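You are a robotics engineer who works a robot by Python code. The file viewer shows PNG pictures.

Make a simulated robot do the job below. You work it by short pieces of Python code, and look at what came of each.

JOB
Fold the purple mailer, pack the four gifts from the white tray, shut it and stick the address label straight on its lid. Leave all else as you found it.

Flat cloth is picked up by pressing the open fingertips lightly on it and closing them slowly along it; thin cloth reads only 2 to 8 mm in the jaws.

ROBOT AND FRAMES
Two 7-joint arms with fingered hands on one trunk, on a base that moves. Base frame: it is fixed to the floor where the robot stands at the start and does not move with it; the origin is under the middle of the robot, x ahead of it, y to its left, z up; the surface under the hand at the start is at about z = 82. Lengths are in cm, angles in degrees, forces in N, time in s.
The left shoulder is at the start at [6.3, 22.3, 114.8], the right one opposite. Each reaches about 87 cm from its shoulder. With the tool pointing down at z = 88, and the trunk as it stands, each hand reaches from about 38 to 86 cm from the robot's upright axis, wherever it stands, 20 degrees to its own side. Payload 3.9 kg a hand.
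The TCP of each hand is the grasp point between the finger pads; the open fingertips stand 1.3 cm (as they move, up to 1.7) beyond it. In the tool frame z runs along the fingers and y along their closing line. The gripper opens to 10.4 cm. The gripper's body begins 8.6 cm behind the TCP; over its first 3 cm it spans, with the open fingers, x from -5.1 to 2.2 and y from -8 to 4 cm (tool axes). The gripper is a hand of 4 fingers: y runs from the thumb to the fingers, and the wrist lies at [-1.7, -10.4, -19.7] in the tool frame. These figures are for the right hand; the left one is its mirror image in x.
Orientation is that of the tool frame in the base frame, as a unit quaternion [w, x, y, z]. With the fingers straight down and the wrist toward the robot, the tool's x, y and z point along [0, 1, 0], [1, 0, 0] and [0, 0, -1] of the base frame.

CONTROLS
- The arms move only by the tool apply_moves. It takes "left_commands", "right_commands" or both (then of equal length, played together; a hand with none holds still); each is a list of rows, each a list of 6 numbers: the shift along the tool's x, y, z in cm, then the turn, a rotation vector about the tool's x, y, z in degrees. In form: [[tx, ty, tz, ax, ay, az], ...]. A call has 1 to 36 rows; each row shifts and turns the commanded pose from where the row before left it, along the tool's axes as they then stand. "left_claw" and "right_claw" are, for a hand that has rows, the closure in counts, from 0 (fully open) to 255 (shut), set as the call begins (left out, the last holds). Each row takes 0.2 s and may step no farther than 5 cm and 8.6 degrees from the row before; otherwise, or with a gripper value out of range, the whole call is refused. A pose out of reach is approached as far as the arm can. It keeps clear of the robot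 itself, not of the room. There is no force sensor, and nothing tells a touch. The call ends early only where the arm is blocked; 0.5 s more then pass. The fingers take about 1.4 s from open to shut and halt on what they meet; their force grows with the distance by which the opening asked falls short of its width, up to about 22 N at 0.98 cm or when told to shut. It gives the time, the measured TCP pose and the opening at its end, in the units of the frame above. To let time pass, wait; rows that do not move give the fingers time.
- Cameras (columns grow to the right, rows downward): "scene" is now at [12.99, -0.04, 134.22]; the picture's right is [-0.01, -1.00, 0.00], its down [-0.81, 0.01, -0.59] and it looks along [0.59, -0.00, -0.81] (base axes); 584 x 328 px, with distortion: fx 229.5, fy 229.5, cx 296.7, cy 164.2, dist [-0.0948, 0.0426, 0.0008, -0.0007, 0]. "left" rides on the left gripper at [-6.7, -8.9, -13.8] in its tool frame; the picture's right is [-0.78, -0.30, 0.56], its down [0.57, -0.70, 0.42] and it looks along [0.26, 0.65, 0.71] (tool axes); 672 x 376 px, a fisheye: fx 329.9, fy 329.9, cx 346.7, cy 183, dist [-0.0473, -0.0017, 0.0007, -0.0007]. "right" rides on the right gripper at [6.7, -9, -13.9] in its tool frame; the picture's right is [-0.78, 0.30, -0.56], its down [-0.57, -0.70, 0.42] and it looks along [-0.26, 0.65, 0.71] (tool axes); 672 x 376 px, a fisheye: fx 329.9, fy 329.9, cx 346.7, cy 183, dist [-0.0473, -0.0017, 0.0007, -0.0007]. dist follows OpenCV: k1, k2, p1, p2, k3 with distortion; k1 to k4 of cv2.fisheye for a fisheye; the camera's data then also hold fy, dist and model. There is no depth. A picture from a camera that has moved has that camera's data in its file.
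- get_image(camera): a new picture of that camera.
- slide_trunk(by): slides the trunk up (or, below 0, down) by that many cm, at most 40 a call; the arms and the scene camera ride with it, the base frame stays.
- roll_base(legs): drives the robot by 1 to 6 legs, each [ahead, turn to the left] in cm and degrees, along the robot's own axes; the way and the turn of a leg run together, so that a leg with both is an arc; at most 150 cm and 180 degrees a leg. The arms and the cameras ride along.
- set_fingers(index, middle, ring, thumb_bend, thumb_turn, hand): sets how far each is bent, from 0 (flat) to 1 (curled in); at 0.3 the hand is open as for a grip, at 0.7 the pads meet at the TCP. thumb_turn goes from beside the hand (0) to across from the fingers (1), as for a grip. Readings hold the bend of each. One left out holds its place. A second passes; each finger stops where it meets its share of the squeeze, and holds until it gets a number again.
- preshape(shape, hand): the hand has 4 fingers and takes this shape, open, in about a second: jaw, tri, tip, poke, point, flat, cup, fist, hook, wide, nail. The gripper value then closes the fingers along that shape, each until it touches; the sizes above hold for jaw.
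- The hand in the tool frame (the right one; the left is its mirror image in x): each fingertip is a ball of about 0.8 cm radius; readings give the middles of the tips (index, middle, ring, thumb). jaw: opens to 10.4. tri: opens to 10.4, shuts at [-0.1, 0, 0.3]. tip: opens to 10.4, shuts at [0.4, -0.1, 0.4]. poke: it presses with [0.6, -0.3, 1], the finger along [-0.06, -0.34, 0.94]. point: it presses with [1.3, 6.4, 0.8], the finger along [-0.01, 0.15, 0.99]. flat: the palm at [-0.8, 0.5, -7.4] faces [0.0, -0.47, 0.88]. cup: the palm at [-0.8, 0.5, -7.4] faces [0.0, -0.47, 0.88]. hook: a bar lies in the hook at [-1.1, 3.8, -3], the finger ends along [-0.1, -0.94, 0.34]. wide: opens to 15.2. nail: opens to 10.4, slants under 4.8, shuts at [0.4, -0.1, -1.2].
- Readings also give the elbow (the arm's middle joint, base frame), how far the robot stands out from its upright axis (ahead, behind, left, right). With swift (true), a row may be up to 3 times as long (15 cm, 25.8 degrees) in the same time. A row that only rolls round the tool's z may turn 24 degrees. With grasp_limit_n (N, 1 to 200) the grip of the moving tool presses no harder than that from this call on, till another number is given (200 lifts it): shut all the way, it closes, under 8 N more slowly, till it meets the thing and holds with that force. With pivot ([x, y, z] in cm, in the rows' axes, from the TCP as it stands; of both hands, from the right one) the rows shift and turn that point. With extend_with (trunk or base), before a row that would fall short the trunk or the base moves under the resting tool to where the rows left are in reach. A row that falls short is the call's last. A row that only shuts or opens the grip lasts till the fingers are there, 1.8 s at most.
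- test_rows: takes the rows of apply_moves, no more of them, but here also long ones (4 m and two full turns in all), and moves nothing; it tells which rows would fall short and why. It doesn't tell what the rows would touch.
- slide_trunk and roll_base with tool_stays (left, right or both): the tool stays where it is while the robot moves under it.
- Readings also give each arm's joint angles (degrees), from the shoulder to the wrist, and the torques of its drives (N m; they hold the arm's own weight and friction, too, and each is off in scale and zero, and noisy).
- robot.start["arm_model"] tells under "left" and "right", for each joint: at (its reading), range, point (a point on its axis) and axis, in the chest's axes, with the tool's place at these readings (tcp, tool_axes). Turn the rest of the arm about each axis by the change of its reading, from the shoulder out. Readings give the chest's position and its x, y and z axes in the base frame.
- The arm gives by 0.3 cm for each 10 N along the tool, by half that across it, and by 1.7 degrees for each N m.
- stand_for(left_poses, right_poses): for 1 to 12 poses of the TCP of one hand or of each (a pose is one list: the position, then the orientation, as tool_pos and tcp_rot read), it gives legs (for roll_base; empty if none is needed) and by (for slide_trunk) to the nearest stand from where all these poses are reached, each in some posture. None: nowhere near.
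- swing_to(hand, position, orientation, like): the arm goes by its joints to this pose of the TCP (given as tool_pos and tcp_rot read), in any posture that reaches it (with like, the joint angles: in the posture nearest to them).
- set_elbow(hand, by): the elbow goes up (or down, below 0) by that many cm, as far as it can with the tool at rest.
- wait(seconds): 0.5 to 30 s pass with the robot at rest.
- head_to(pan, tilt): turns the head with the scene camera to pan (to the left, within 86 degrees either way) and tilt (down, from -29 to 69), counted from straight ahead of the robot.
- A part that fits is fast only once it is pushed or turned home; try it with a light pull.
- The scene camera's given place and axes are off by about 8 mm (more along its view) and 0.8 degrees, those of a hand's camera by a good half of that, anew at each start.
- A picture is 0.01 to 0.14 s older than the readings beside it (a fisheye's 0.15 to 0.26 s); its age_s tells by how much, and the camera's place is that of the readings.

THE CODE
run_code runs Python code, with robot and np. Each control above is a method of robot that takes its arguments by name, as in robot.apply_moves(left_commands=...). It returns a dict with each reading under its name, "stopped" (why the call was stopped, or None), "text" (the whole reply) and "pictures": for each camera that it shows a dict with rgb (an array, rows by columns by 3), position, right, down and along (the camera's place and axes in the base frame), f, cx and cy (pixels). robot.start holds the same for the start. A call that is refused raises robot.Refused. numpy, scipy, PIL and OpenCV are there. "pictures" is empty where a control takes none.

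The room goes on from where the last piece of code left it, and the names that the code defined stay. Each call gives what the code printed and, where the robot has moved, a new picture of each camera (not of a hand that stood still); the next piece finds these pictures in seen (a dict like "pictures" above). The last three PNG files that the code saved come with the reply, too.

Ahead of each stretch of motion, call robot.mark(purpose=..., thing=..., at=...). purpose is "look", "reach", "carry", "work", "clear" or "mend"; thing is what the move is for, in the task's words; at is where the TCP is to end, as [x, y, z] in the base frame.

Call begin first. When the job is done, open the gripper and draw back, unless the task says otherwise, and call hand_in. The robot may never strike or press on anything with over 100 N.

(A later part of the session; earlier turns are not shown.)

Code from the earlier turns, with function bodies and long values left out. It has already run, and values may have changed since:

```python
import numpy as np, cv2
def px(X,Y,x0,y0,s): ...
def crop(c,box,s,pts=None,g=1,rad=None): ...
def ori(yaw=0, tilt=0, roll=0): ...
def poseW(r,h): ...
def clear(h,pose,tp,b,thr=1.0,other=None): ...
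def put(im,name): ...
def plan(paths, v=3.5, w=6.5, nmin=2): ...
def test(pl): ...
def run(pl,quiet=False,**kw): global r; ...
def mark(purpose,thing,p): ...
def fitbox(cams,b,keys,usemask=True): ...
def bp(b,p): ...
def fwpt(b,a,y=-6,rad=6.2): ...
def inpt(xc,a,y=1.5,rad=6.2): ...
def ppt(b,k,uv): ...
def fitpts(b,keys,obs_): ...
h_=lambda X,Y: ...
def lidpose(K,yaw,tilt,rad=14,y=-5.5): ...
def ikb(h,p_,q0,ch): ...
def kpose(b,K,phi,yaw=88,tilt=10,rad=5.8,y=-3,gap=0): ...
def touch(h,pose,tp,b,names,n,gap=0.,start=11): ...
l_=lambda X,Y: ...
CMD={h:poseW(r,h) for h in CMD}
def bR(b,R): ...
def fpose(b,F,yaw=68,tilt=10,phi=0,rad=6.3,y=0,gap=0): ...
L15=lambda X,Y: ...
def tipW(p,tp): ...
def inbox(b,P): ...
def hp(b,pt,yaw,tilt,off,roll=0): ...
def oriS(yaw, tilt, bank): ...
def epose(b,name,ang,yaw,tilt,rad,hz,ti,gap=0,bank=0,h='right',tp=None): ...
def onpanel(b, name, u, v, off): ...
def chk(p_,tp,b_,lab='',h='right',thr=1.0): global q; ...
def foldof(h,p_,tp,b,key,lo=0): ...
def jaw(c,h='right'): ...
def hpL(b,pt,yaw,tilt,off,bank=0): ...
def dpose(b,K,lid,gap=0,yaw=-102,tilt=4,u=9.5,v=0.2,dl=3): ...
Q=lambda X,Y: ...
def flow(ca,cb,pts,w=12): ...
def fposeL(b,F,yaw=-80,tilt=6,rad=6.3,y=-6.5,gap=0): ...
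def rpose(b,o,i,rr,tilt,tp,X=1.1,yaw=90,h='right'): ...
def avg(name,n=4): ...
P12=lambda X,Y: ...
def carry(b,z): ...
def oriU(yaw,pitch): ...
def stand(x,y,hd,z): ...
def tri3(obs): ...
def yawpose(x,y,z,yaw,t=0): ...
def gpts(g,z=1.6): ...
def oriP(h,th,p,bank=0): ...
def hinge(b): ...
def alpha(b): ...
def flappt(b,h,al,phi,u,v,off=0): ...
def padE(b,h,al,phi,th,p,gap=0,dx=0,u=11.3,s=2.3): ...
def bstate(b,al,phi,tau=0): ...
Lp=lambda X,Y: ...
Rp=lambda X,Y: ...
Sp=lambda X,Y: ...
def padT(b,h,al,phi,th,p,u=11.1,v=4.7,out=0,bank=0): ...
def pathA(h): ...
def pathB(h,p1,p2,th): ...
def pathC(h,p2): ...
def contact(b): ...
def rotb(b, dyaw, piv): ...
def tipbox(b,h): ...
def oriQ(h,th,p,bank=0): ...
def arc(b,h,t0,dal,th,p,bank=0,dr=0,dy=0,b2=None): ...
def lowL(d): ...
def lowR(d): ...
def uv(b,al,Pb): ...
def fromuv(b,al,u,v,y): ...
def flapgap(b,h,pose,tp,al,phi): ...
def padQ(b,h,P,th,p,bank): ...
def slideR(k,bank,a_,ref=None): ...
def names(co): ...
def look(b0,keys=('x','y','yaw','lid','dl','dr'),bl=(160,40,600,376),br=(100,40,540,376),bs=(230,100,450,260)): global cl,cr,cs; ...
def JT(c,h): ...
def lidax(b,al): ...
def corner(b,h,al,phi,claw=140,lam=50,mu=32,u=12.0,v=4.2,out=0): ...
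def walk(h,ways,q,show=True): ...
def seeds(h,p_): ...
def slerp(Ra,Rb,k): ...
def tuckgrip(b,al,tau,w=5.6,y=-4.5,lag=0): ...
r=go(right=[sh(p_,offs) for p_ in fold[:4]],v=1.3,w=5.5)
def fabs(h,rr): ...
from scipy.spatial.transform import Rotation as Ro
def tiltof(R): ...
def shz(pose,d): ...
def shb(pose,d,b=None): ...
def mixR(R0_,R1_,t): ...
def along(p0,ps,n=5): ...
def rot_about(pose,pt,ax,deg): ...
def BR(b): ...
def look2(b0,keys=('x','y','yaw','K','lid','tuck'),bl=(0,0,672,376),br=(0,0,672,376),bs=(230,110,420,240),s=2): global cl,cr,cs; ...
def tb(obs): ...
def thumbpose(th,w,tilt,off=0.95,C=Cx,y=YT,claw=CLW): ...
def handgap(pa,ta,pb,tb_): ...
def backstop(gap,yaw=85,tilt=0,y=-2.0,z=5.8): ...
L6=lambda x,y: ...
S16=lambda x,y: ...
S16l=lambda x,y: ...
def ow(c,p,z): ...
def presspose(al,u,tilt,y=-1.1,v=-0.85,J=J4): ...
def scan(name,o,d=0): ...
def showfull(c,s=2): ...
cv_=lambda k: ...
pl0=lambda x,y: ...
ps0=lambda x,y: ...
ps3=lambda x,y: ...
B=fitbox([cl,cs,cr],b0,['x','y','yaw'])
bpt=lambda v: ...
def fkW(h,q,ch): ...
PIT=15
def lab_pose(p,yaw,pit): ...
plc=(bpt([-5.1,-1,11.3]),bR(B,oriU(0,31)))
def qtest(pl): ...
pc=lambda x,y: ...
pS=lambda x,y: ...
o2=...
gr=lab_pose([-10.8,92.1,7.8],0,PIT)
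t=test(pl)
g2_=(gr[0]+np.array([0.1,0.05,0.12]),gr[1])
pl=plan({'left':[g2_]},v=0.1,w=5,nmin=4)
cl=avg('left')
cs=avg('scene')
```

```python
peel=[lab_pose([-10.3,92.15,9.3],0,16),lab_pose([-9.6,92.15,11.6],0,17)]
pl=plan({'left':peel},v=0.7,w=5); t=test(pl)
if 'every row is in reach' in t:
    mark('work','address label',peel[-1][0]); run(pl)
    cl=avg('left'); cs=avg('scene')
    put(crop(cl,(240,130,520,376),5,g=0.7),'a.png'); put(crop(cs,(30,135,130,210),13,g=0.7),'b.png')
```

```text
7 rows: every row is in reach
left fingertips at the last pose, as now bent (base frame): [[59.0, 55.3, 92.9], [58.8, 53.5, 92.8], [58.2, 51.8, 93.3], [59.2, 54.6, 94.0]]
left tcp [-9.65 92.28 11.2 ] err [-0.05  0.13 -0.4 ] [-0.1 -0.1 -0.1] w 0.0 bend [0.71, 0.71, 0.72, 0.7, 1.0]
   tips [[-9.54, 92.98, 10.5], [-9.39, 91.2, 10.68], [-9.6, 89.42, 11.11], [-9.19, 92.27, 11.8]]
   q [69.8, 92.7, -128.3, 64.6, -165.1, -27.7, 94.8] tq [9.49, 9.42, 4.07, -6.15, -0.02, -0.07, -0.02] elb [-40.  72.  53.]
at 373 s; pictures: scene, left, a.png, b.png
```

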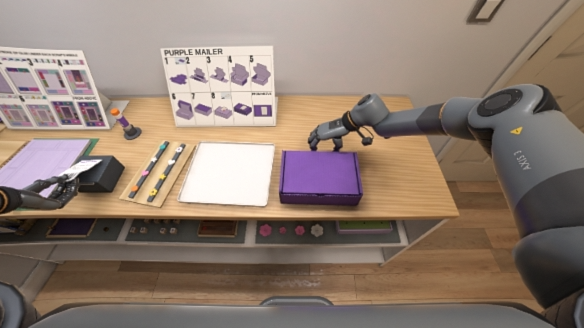

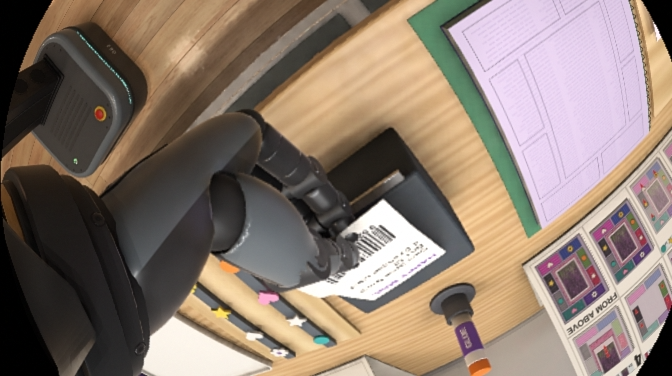

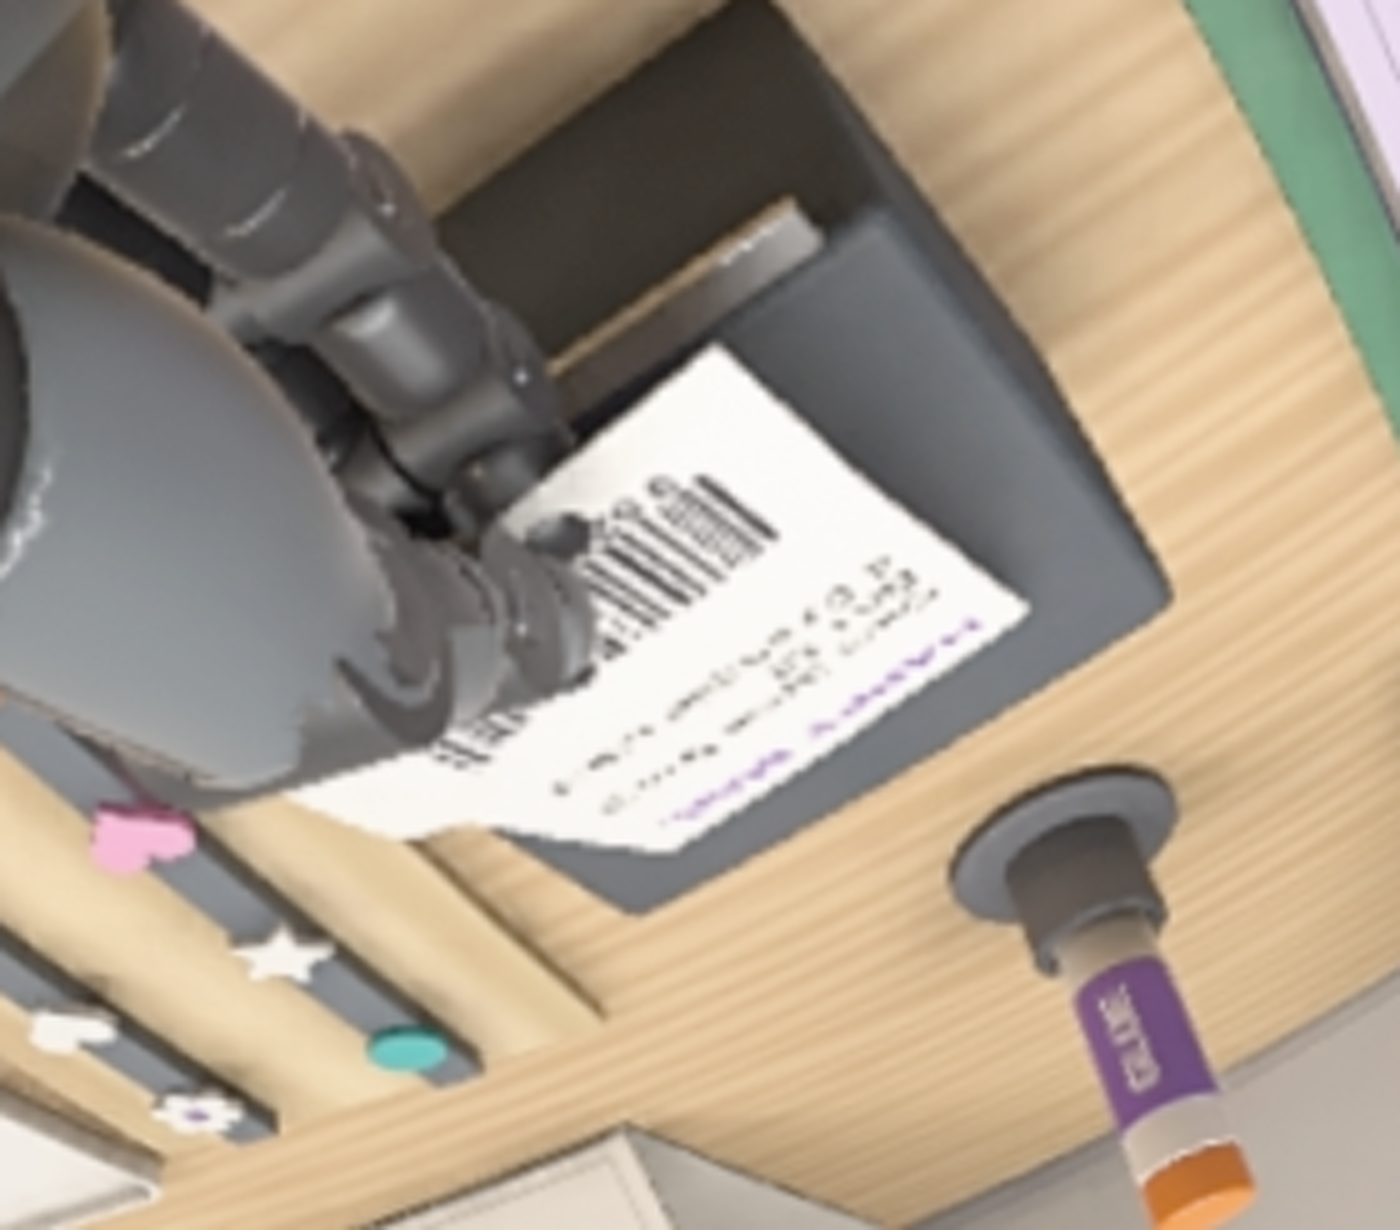

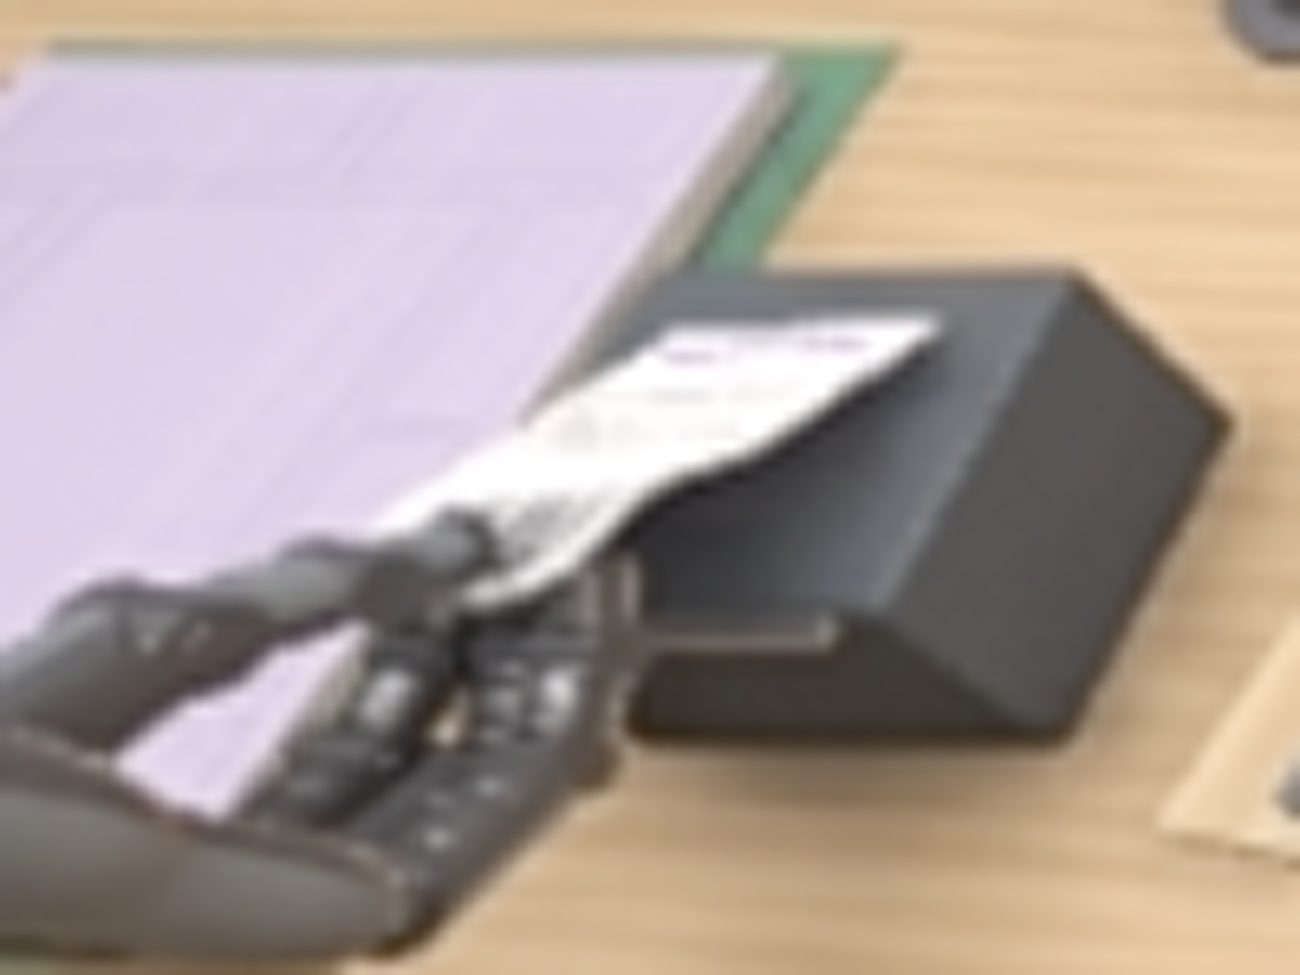

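```python
pk=[lab_pose([-10.0,91.8,13.6],0,12),lab_pose([-11.5,90.0,16.0],0,6)]
car=[lab_pose([-14,80,19],0,0),lab_pose([-13,55,21],0,10),lab_pose([-11,28,18],-2,28),(plc[0]+np.array([0,2,3.0]),plc[1]),plc]
print(qtest(plan({'left':pk+car},v=3.5,w=7)))
pl=plan({'left':pk},v=1.0,w=3); t=test(pl)
if 'every row is in reach' in t:
    mark('carry','address label',pk[-1][0]); run(pl)
    cl=avg('left'); cs=avg('scene')
    put(crop(cl,(240,130,520,376),5,g=0.7),'a.png'); put(crop(cs,(10,125,130,210),11,g=0.7),'b.png')
```

```text
every row is in reach
7 rows: every row is in reach
left fingertips at the last pose, as now bent (base frame): [[56.8, 53.5, 97.2], [56.6, 51.7, 97.4], [55.9, 50.0, 97.8], [56.8, 52.8, 98.5]]
left tcp [-11.43  90.05  15.89] err [ 0.07  0.05 -0.11] [-0.   0.  -0.2] w 0.0 bend [0.71, 0.71, 0.72, 0.71, 1.0]
   tips [[-11.2, 90.75, 15.22], [-11.17, 88.9, 15.4], [-11.37, 87.19, 15.8], [-11.13, 90.11, 16.57]]
   q [65.4, 105.4, -120.0, 76.3, -150.5, -26.8, 74.4] tq [7.86, 10.55, 5.28, -4.62, 0.12, -0.34, 0.01] elb [-45.  73.  55.]
at 374 s; pictures: scene, left, a.png, b.png
```

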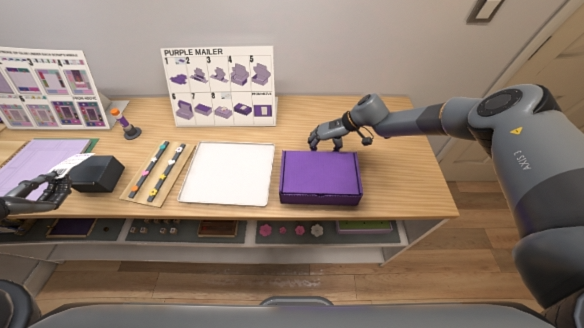

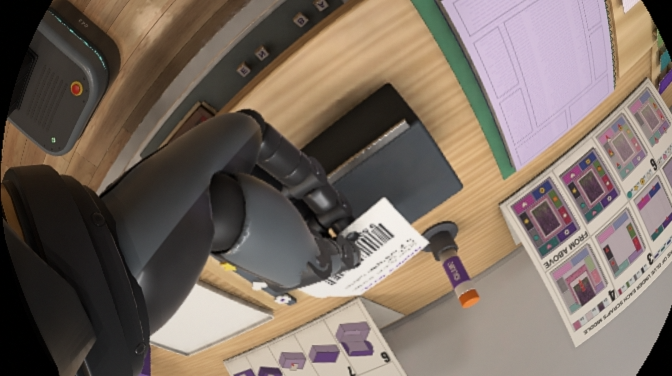

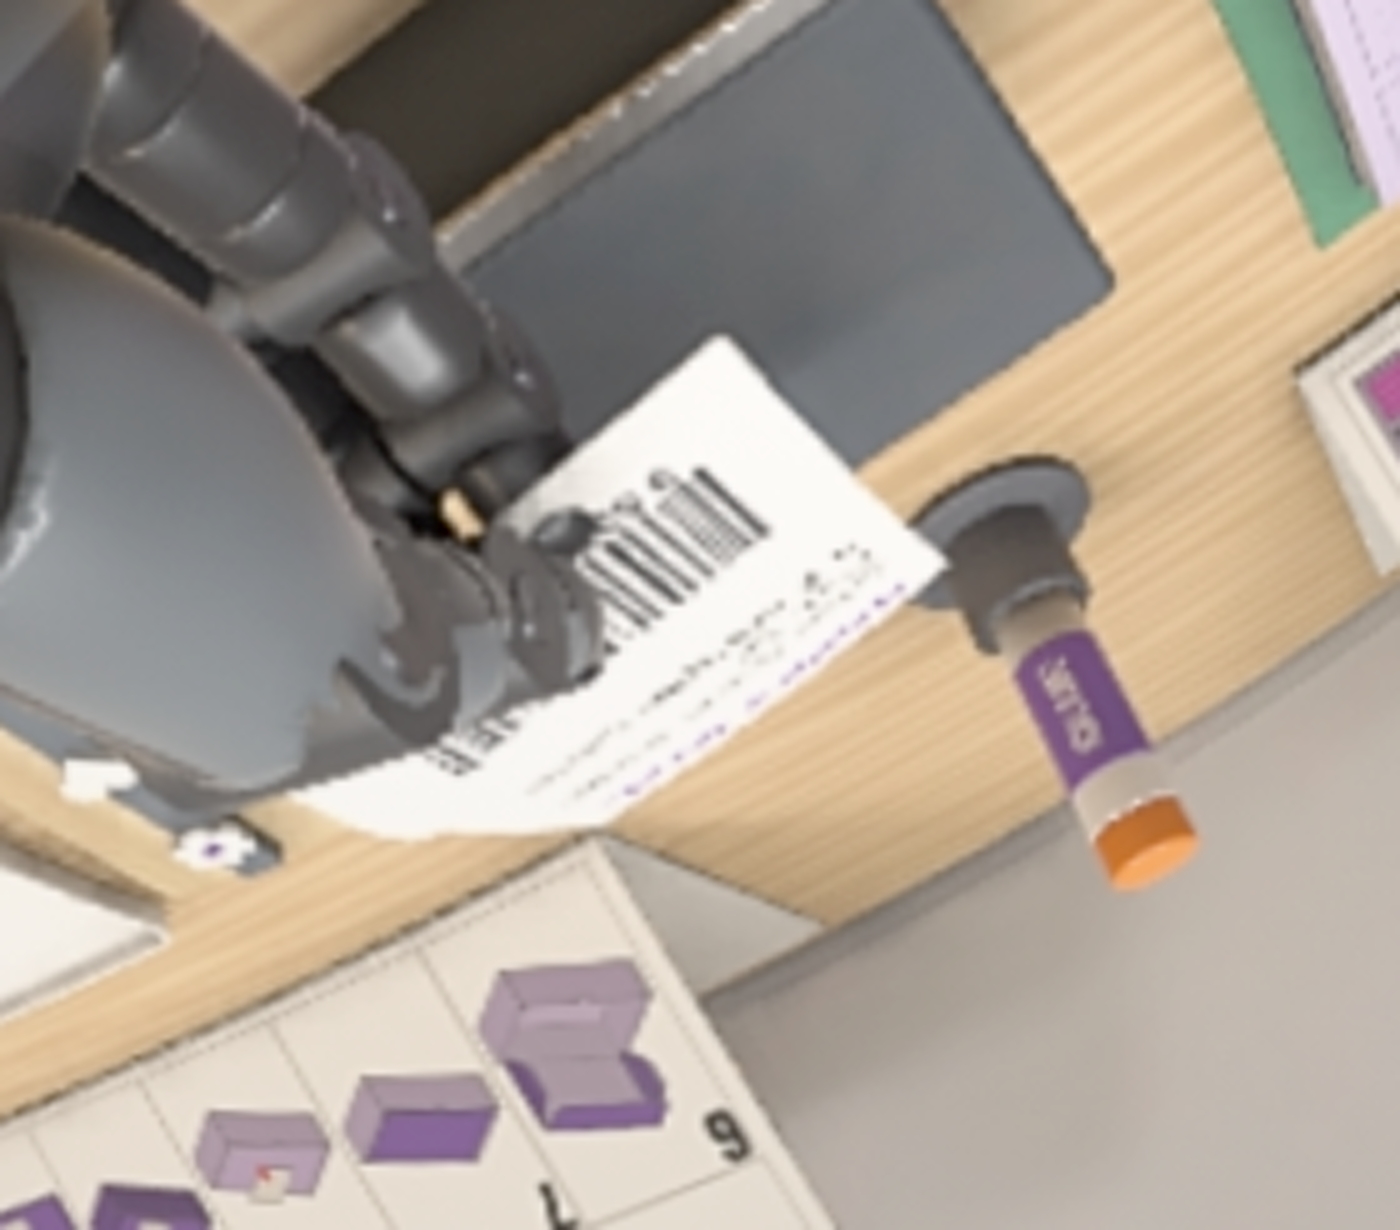

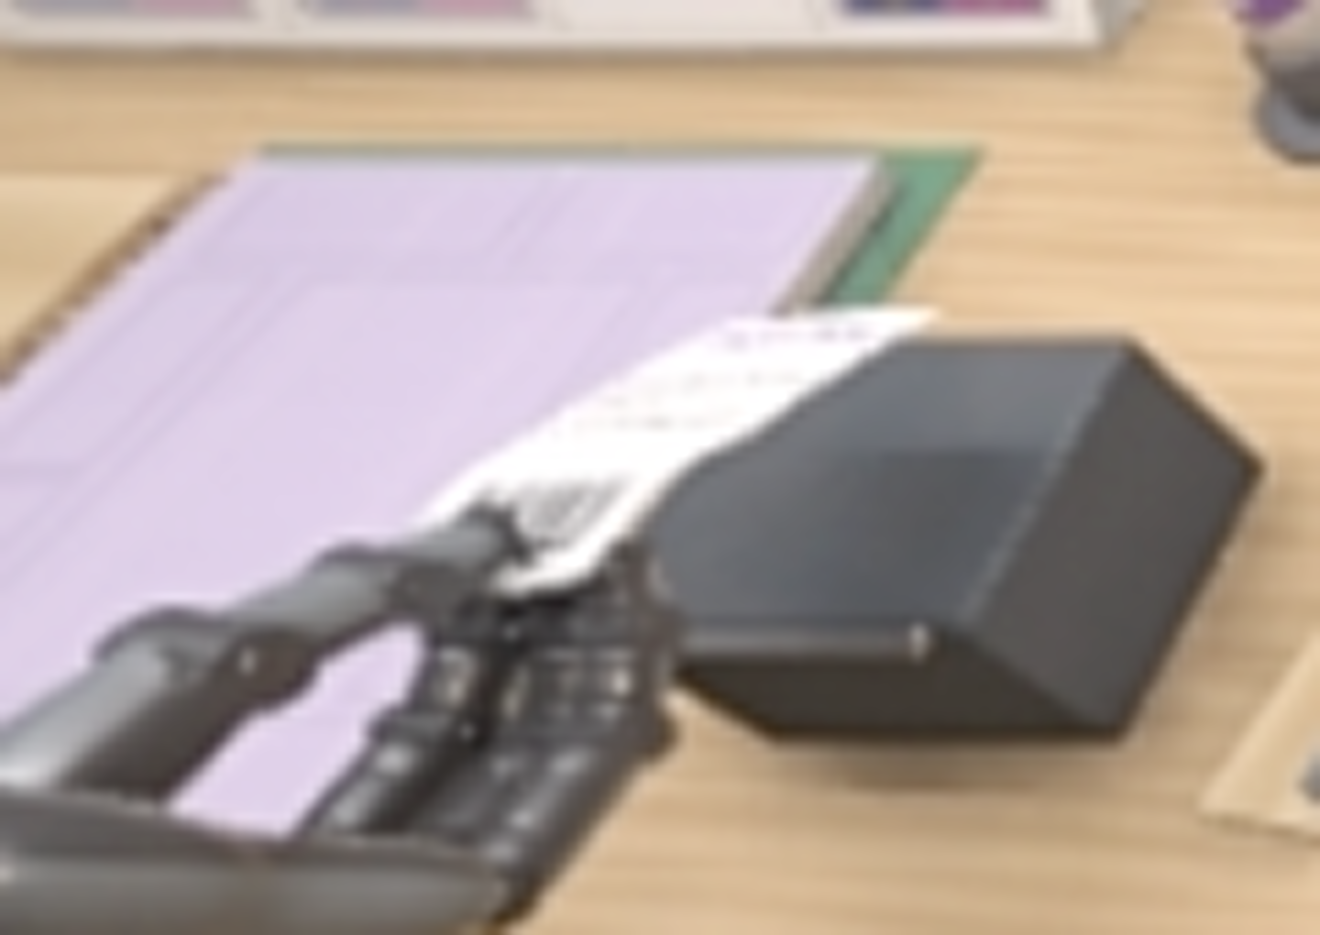

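```python
pc=lambda x,y:px(x,y,240,130,5); pS=lambda x,y:px(x,y,10,125,11)
pH,RH=poseW(r,'left')
LT={}
for k,o in {'fl':[(cl,pc(950,565)),(cs,pS(730,318))],'fr':[(cl,pc(600,825)),(cs,pS(943,310))],'nl':[(cl,pc(722,333)),(cs,pS(385,548))]}.items():
    p,e=tri3(o); p=np.array(p).ravel(); LT[k]=RH.T@(p-pH); print(k,p.round(2),e,'tool',LT[k].round(2))
print(np.linalg.norm(LT['fl']-LT['fr']),np.linalg.norm(LT['fl']-LT['nl']))
for pit in (6,12,18,24,30):
    R=oriU(0,pit); print(pit,(R@LT['fl']).round(2),(R@LT['fr']).round(2))
```

```text
fl [-1.01 92.88 12.91] [0.06, 0.06] tool [-2.87  1.86 10.67]
fr [-1.58 85.39 14.04] [0.01, 0.01] tool [ 4.62  0.81 10.01]
nl [-11.03  93.74  15.26] [0.55, 0.55] tool [-3.69  0.59  0.45]
7.592216007610413 10.328796725320817
6 [10.42  2.87 -2.97] [ 9.87 -4.62 -1.85]
12 [10.05  2.87 -4.04] [ 9.62 -4.62 -2.87]
18 [ 9.57  2.87 -5.07] [ 9.27 -4.62 -3.86]
24 [ 8.99  2.87 -6.04] [ 8.81 -4.62 -4.81]
30 [ 8.31  2.87 -6.95] [ 8.26 -4.62 -5.7 ]
at 374 s; pictures: none, as the robot has not moved
```

```python
b0=dict(B)
B=fitbox([cs,avg('right')],b0,['x','y','yaw']); print({k:round(B[k],2) for k in ('x','y','yaw')})
Rz_=lambda d: Ro.from_euler('z',d,degrees=True).as_matrix()
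YL=-1.0; ZL=8.1
def lpose(pit,edge,roll=8,yaw=4.3):
    R=bR(B,oriU(yaw,pit))@Rz_(roll)
    mid=(LT['fl']+LT['fr'])/2
    return (bp(B,np.array(edge,float))-R@mid,R)
hovL=lpose(22,[5.6,YL,ZL+1.3])
print([inbox(B,hovL[0]+hovL[1]@LT[k]).round(2) for k in ('fl','fr')],inbox(B,hovL[0]).round(2))
CR=185; JR=JT(CR,'right'); print(JR.round(2))
def pinpose(X,z,y=YL,yaw=79.5,tilt=-2,roll=0,J=JR):
    R=bR(B,ori(yaw,tilt))
    R=R@Ro.from_euler('y',roll,degrees=True).as_matrix()
    return (bp(B,np.array([X,y,z],float))-R@((J[0]+J[3])/2),R)
for rl in (4,-4):
    q=pinpose(4.6,8.85,roll=rl); print(rl,inbox(B,tipW(q,JR)).round(2).tolist())
```

```text
{'x': -4.2, 'y': 14.34, 'yaw': -1.54}
[array([[5.62, 2.79, 9.27]]), array([[ 5.58, -4.79,  9.53]])] [[-3.47 -1.   14.61]]
[[ 0.84  2.26  0.42]
 [-1.1   2.29  0.45]
 [-3.14  2.29  0.05]
 [ 0.   -2.36  0.29]]
4 [[4.61, 1.35, 8.74], [6.51, 1.01, 8.57], [8.54, 0.65, 8.83], [4.59, -3.35, 8.96]]
-4 [[4.61, 1.34, 8.68], [6.52, 1.02, 8.78], [8.5, 0.67, 9.32], [4.59, -3.34, 9.02]]
at 374 s; pictures: none, as the robot has not moved
```

```python
hovR=pinpose(6.6,13.2,y=-2.5,tilt=2,roll=-4)
cR=CMD['right']
upR=(cR[0]+np.array([1.2,-0.3,5.0]),mixR(cR[1],hovR[1],0.4))
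m1=lab_pose([-14,79,19],0,0); m2=lab_pose([-13,55,21],0,9)
m3=(np.array([-10,31,19.5]),mixR(m2[1],hovL[1],0.8)); m4=(hovL[0]+np.array([-0.3,4.0,2.2]),hovL[1])
pl=plan({'left':[m1,m2,m3,m4,hovL],'right':[cR,cR,upR,hovR,hovR]},v=3.3,w=6); 
Jc=np.array(r['left_fingertips'])
print(handgap(hovL,Jc,hovR,JR),clear('right',hovR,JR,B,thr=1.5),clear('right',upR,JR,B,thr=1.0))
fin=(bpt([-4.35,YL,11.6]),lpose(27,[0,0,0])[1]); pin=pinpose(4.6,8.85,tilt=2,roll=-4)
print(handgap(fin,Jc,pin,JR),clear('left',fin,Jc,B,thr=1.5))
t=test(pl)
if 'every row is in reach' in t:
    mark('carry','address label',hovL[0]); run(pl,right_claw=CR)
    cl=avg('left'); cs=avg('scene'); cr=avg('right')
    put(crop(cl,(200,60,600,376),3.5,g=0.8),'a.png'); put(crop(cs,(260,120,400,230),9,g=0.8),'b.png'); put(crop(cr,(0,0,480,376),2.8,g=0.8),'c.png')
```

```text
(8.0, 'ringtip', 'thumb') [] []
(5.7, 'wrist', 'cam') ['F-middle 0.6', 'lid-middle 0.7', 'tuck-middle 0.7']
25 rows: every row is in reach
left fingertips at the last pose, as now bent (base frame): [[46.8, -22.4, 96.1], [46.6, -24.2, 96.0], [46.1, -26.0, 96.2], [47.1, -23.3, 97.2]]
right fingertips at the last pose, as now bent (base frame): [[56.9, -23.6, 95.0], [58.8, -24.5, 95.1], [60.7, -25.3, 95.6], [55.3, -30.0, 94.9]]
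left tcp [-7.68 13.41 14.56] err [ 0.02 -0.03 -0.05] [-0.4 -0.2 -0.1] w 0.0 bend [0.71, 0.71, 0.72, 0.71, 1.0]
   tips [[-7.64, 14.19, 13.94], [-7.46, 12.41, 14.0], [-7.65, 10.58, 14.11], [-7.2, 13.4, 15.14]]
   q [96.4, 12.1, -102.0, 87.0, -116.0, 71.5, 102.7] tq [16.76, 7.31, 7.95, -1.58, 0.05, 0.11, -0.01] elb [-19.  38.  50.]
right tcp [ 2.79 11.66 13.1 ] err [ 0.07  0.04 -0.49] [-0.   0.4  0.1] w 2.59 bend [0.58, 0.58, 0.59, 0.6, 1.0]
   tips [[2.37, 14.1, 12.63], [4.36, 13.6, 12.84], [6.3, 13.24, 13.47], [2.33, 9.52, 12.8]]
   q [89.8, 53.9, -125.3, 82.4, -2.8, 27.5, 78.6] tq [18.21, 5.86, 8.99, -3.26, 0.71, 0.16, 0.16] elb [-23. -15.  52.]
at 380 s; pictures: scene, right, left, a.png, b.png, c.png
```

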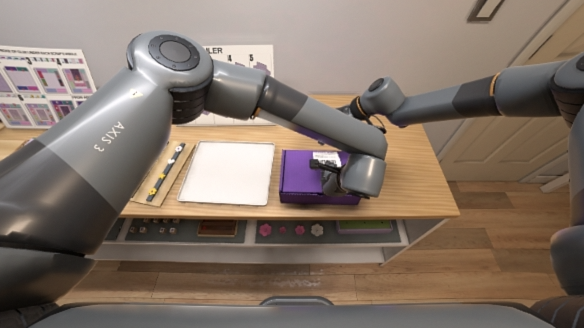

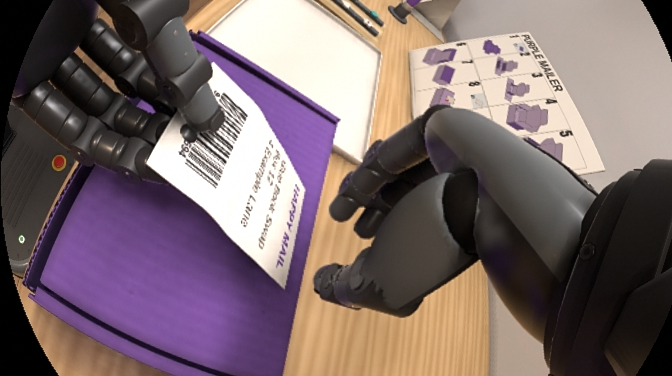

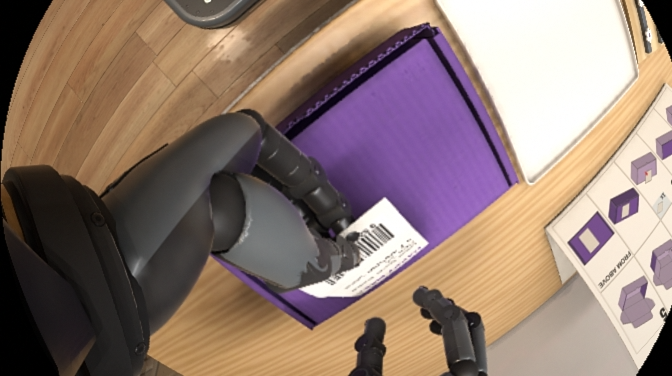

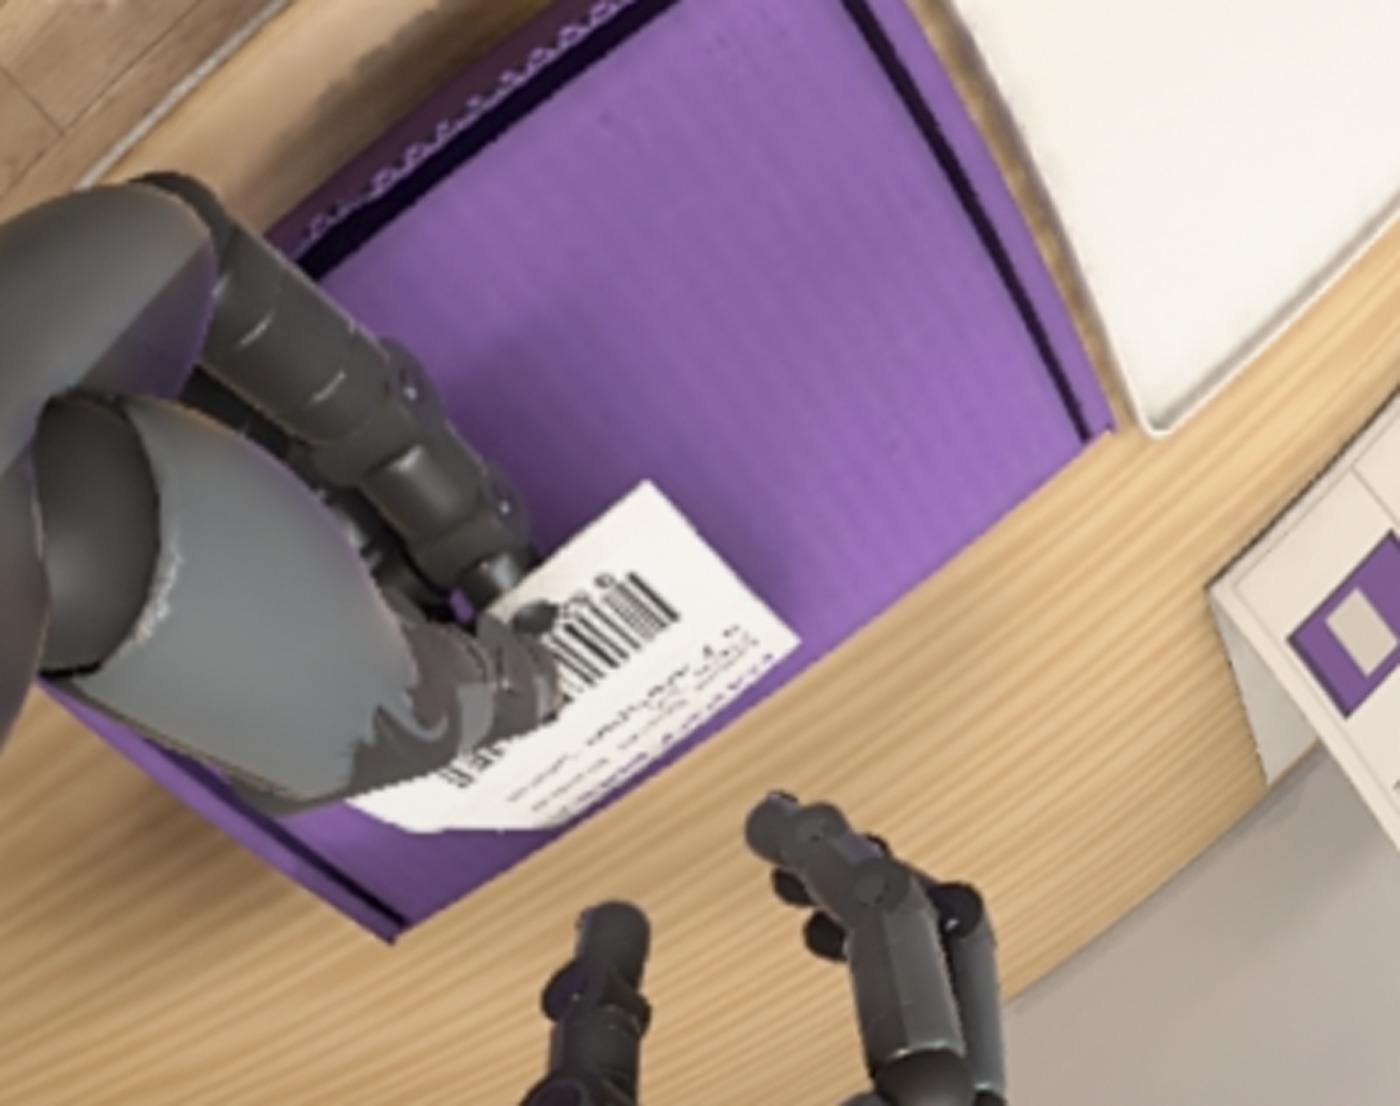

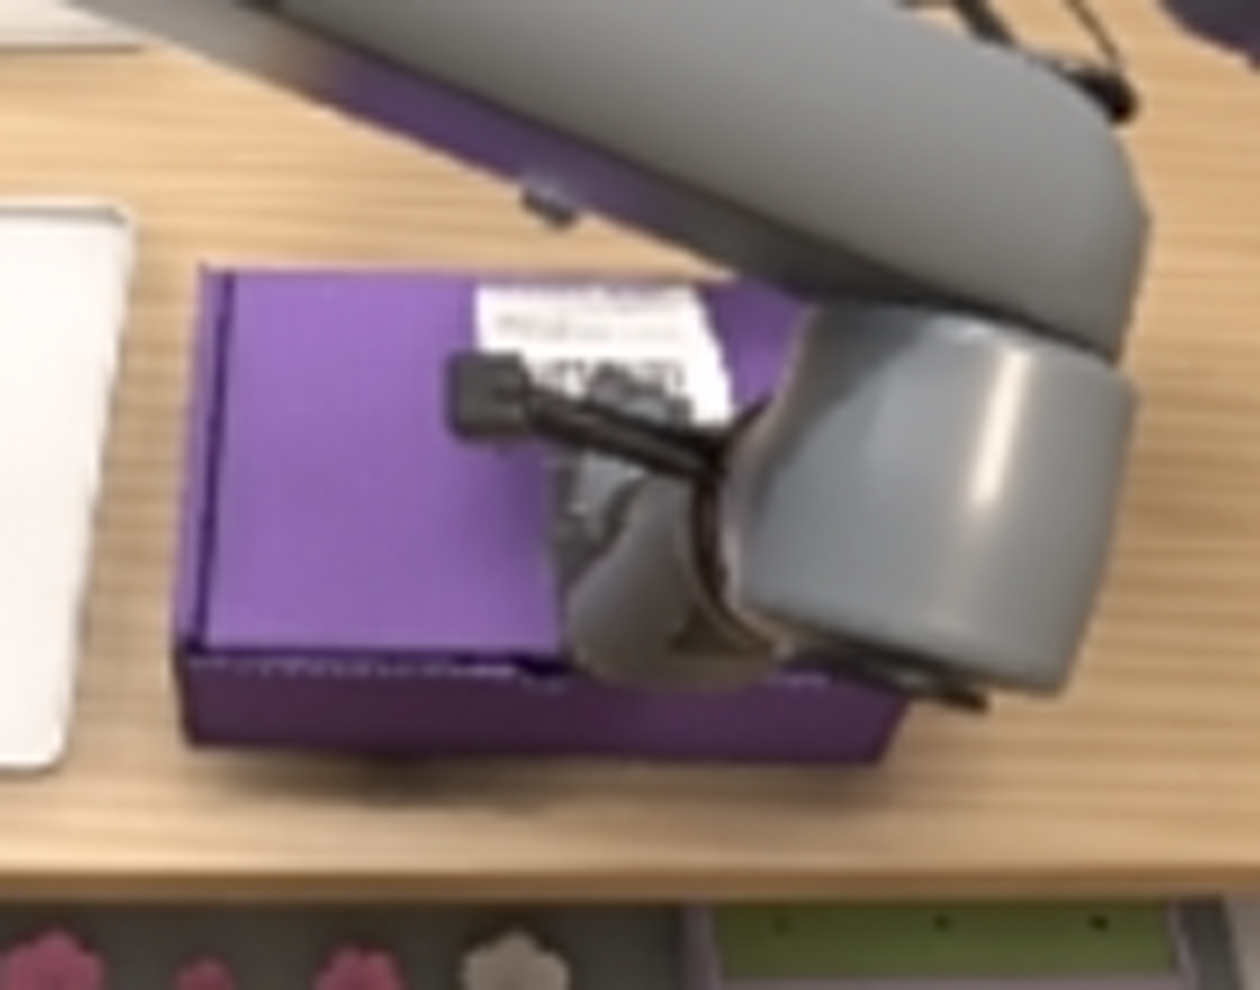

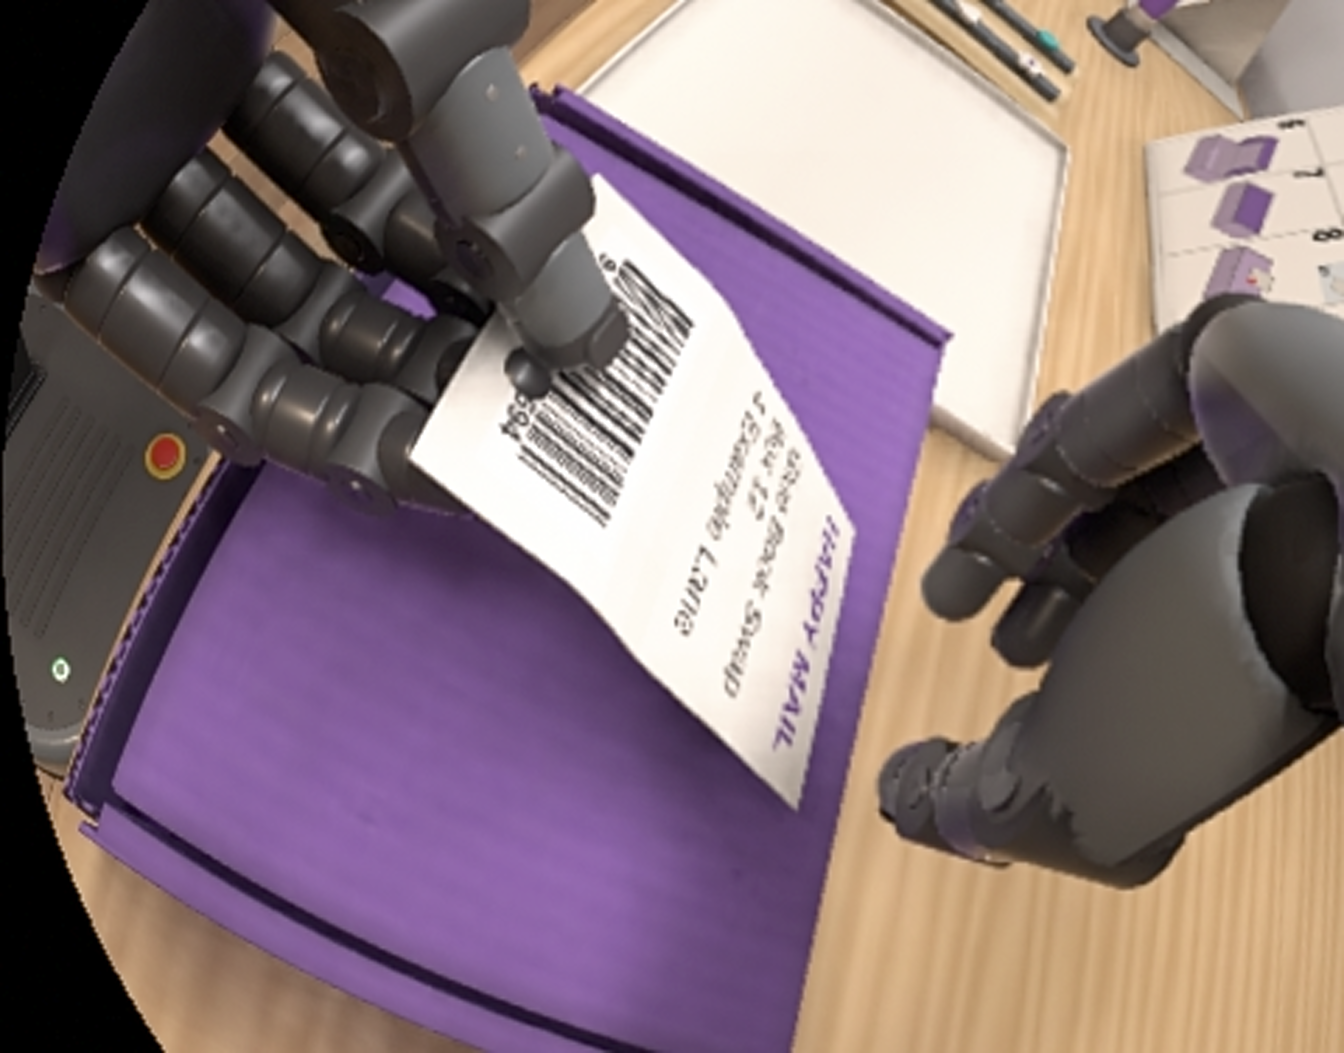

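```python
pr=lambda x,y:px(x,y,0,0,2.8); pl_=lambda x,y:px(x,y,200,60,3.5); pS=lambda x,y:px(x,y,260,120,9)
O={'fl':[(cr,pr(857,532)),(cl,pl_(802,640)),(cs,pS(477,289))],'fr':[(cr,pr(797,812)),(cl,pl_(550,826)),(cs,pS(695,290))],'nl':[(cr,pr(598,175)),(cl,pl_(648,480))],
'BL':[(cr,pr(952,335)),(cl,pl_(1113,432)),(cs,pS(203,268))]}
PP={}
for k,o in O.items():
    p,e=tri3(o); PP[k]=np.array(p).ravel(); print(k,PP[k].round(2),inbox(B,PP[k]).round(2),e)
print('hinge line right cam',[ow(cr,pr(*p),8.1).tolist() for p in ((938,365),(880,620),(830,850),(792,1050))])
print('hinge line left cam',[ow(cl,pl_(*p),8.1).tolist() for p in ((1080,452),(900,590),(600,800),(415,925))])
print('front crease right cam',[ow(cr,pr(*p),7.8).tolist() for p in ((112,790),(160,640),(262,462))])
print('front crease left cam',[ow(cl,pl_(*p),7.8).tolist() for p in ((680,0),(500,130),(318,280))])
print('scene hinge',[ow(cs,pS(*p),8.1).tolist() for p in ((235,270),(470,276),(700,282))],'crease',[ow(cs,pS(*p),7.8).tolist() for p in ((205,647),(540,656))])
for z in (9.0,9.3,9.6): print(z,'R',ow(cr,pr(857,532),z),ow(cr,pr(797,812),z),'L',ow(cl,pl_(802,640),z),ow(cl,pl_(550,826),z))
```

```text
fl [ 1.45 16.81  9.32] [[5.58 2.62 9.32]] [0.02, 0.14, 0.13]
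fr [1.2  9.07 9.69] [[ 5.54 -5.12  9.69]] [0.13, 0.14, 0.12]
nl [-8.41 17.19 14.92] [[-4.28  2.74 14.92]] [0.03, 0.03]
BL [ 3.59 26.69  8.31] [[ 7.45 12.56  8.31]] [0.08, 0.09, 0.13]
hinge line right cam [[3.49, 25.32, 8.1], [3.26, 15.51, 8.1], [3.08, 9.03, 8.1], [3.0, 4.0, 8.1]]
hinge line left cam [[3.58, 25.57, 8.1], [3.16, 19.5, 8.1], [2.73, 9.9, 8.1], [2.81, 3.17, 8.1]]
front crease right cam [[-12.83, 3.64, 7.8], [-12.99, 7.04, 7.8], [-12.7, 11.79, 7.8]]
front crease left cam [[-12.1, 23.31, 7.8], [-12.33, 18.87, 7.8], [-12.42, 14.21, 7.8]]
scene hinge [[3.51, 25.57, 8.1], [3.19, 16.88, 8.1], [2.88, 8.37, 8.1]] crease [[-12.1, 26.19, 7.8], [-12.49, 15.22, 7.8]]
9.0 R [ 1.61 17.07  9.  ] [1.63 9.39 9.  ] L [ 1.56 16.82  9.  ] [1.64 8.82 9.  ]
9.3 R [ 1.47 16.85  9.3 ] [1.49 9.29 9.3 ] L [ 1.29 16.84  9.3 ] [1.36 8.96 9.3 ]
9.6 R [ 1.33 16.63  9.6 ] [1.35 9.2  9.6 ] L [ 1.01 16.87  9.6 ] [1.09 9.1  9.6 ]
at 380 s; pictures: none, as the robot has not moved
```

```python
B['yaw']=-1.9
bpt=lambda v: bp(B,np.array(v,float))
cL=CMD['left']
Rt=cL[1]@Rz_(2.0)
w1=(cL[0]+BR(B)@np.array([-0.22,0.15,-1.4]),Rt)
Yb=BR(B)[:,1]
Rf=Ro.from_rotvec(Yb*np.radians(5)).as_matrix()@Rt
w2=(cL[0]+BR(B)@np.array([-0.95,0.15,-2.85]),Rf)
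print(inbox(B,w2[0]),Rf[:,2],clear('left',w2,Jc,B,thr=1.5))
midR=pinpose(5.2,11.6,y=-1.4,tilt=2,roll=-4)
pl=plan({'left':[w1,w2],'right':[CMD['right'],midR]},v=0.55,w=3); t=test(pl)
if 'every row is in reach' in t:
    mark('carry','address label',w2[0]); run(pl)
    cl=avg('left'); cs=avg('scene'); cr=avg('right')
    put(crop(cl,(200,60,600,376),3.5,g=0.8),'a.png'); put(crop(cs,(260,120,400,230),9,g=0.8),'b.png'); put(crop(cr,(0,0,480,376),2.8,g=0.8),'c.png')
```

```text
[[-4.41329038 -0.86720496 11.76012961]] [ 0.88996253  0.04584526 -0.45372337] ['F-middle 0.7', 'lid-middle 0.8', 'tuck-middle 0.8']
8 rows: every row is in reach
left fingertips at the last pose, as now bent (base frame): [[45.9, -22.0, 93.3], [45.6, -23.8, 93.2], [45.1, -25.6, 93.3], [46.2, -23.0, 94.3]]
right fingertips at the last pose, as now bent (base frame): [[55.4, -23.2, 93.2], [57.3, -24.0, 93.5], [59.1, -24.7, 94.0], [54.5, -27.6, 93.3]]
left tcp [-8.61 13.7  11.72] err [ 0.03  0.08 -0.04] [-0.2 -0.2 -0.2] w 0.0 bend [0.71, 0.71, 0.72, 0.71, 1.0]
   tips [[-8.61, 14.5, 11.13], [-8.59, 12.65, 10.95], [-8.68, 10.89, 11.16], [-8.09, 13.66, 12.25]]
   q [93.1, 10.8, -102.6, 83.8, -113.0, 70.6, 97.4] tq [16.24, 6.1, 7.78, -1.52, 0.27, 0.23, 0.01] elb [-19.  38.  48.]
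right tcp [ 1.37 12.58 11.75] err [ 0.03 -0.14 -0.24] [-0.   0.2 -0.1] w 2.59 bend [0.58, 0.58, 0.59, 0.6, 1.0]
   tips [[0.98, 15.03, 11.28], [2.96, 14.51, 11.5], [4.9, 14.13, 12.13], [0.9, 10.45, 11.45]]
   q [88.2, 53.8, -124.7, 85.3, -3.3, 23.3, 78.4] tq [17.58, 6.82, 9.03, -2.45, 0.64, 0.29, 0.1] elb [-24. -15.  52.]
at 382 s; pictures: scene, right, left, a.png, b.png, c.png
```

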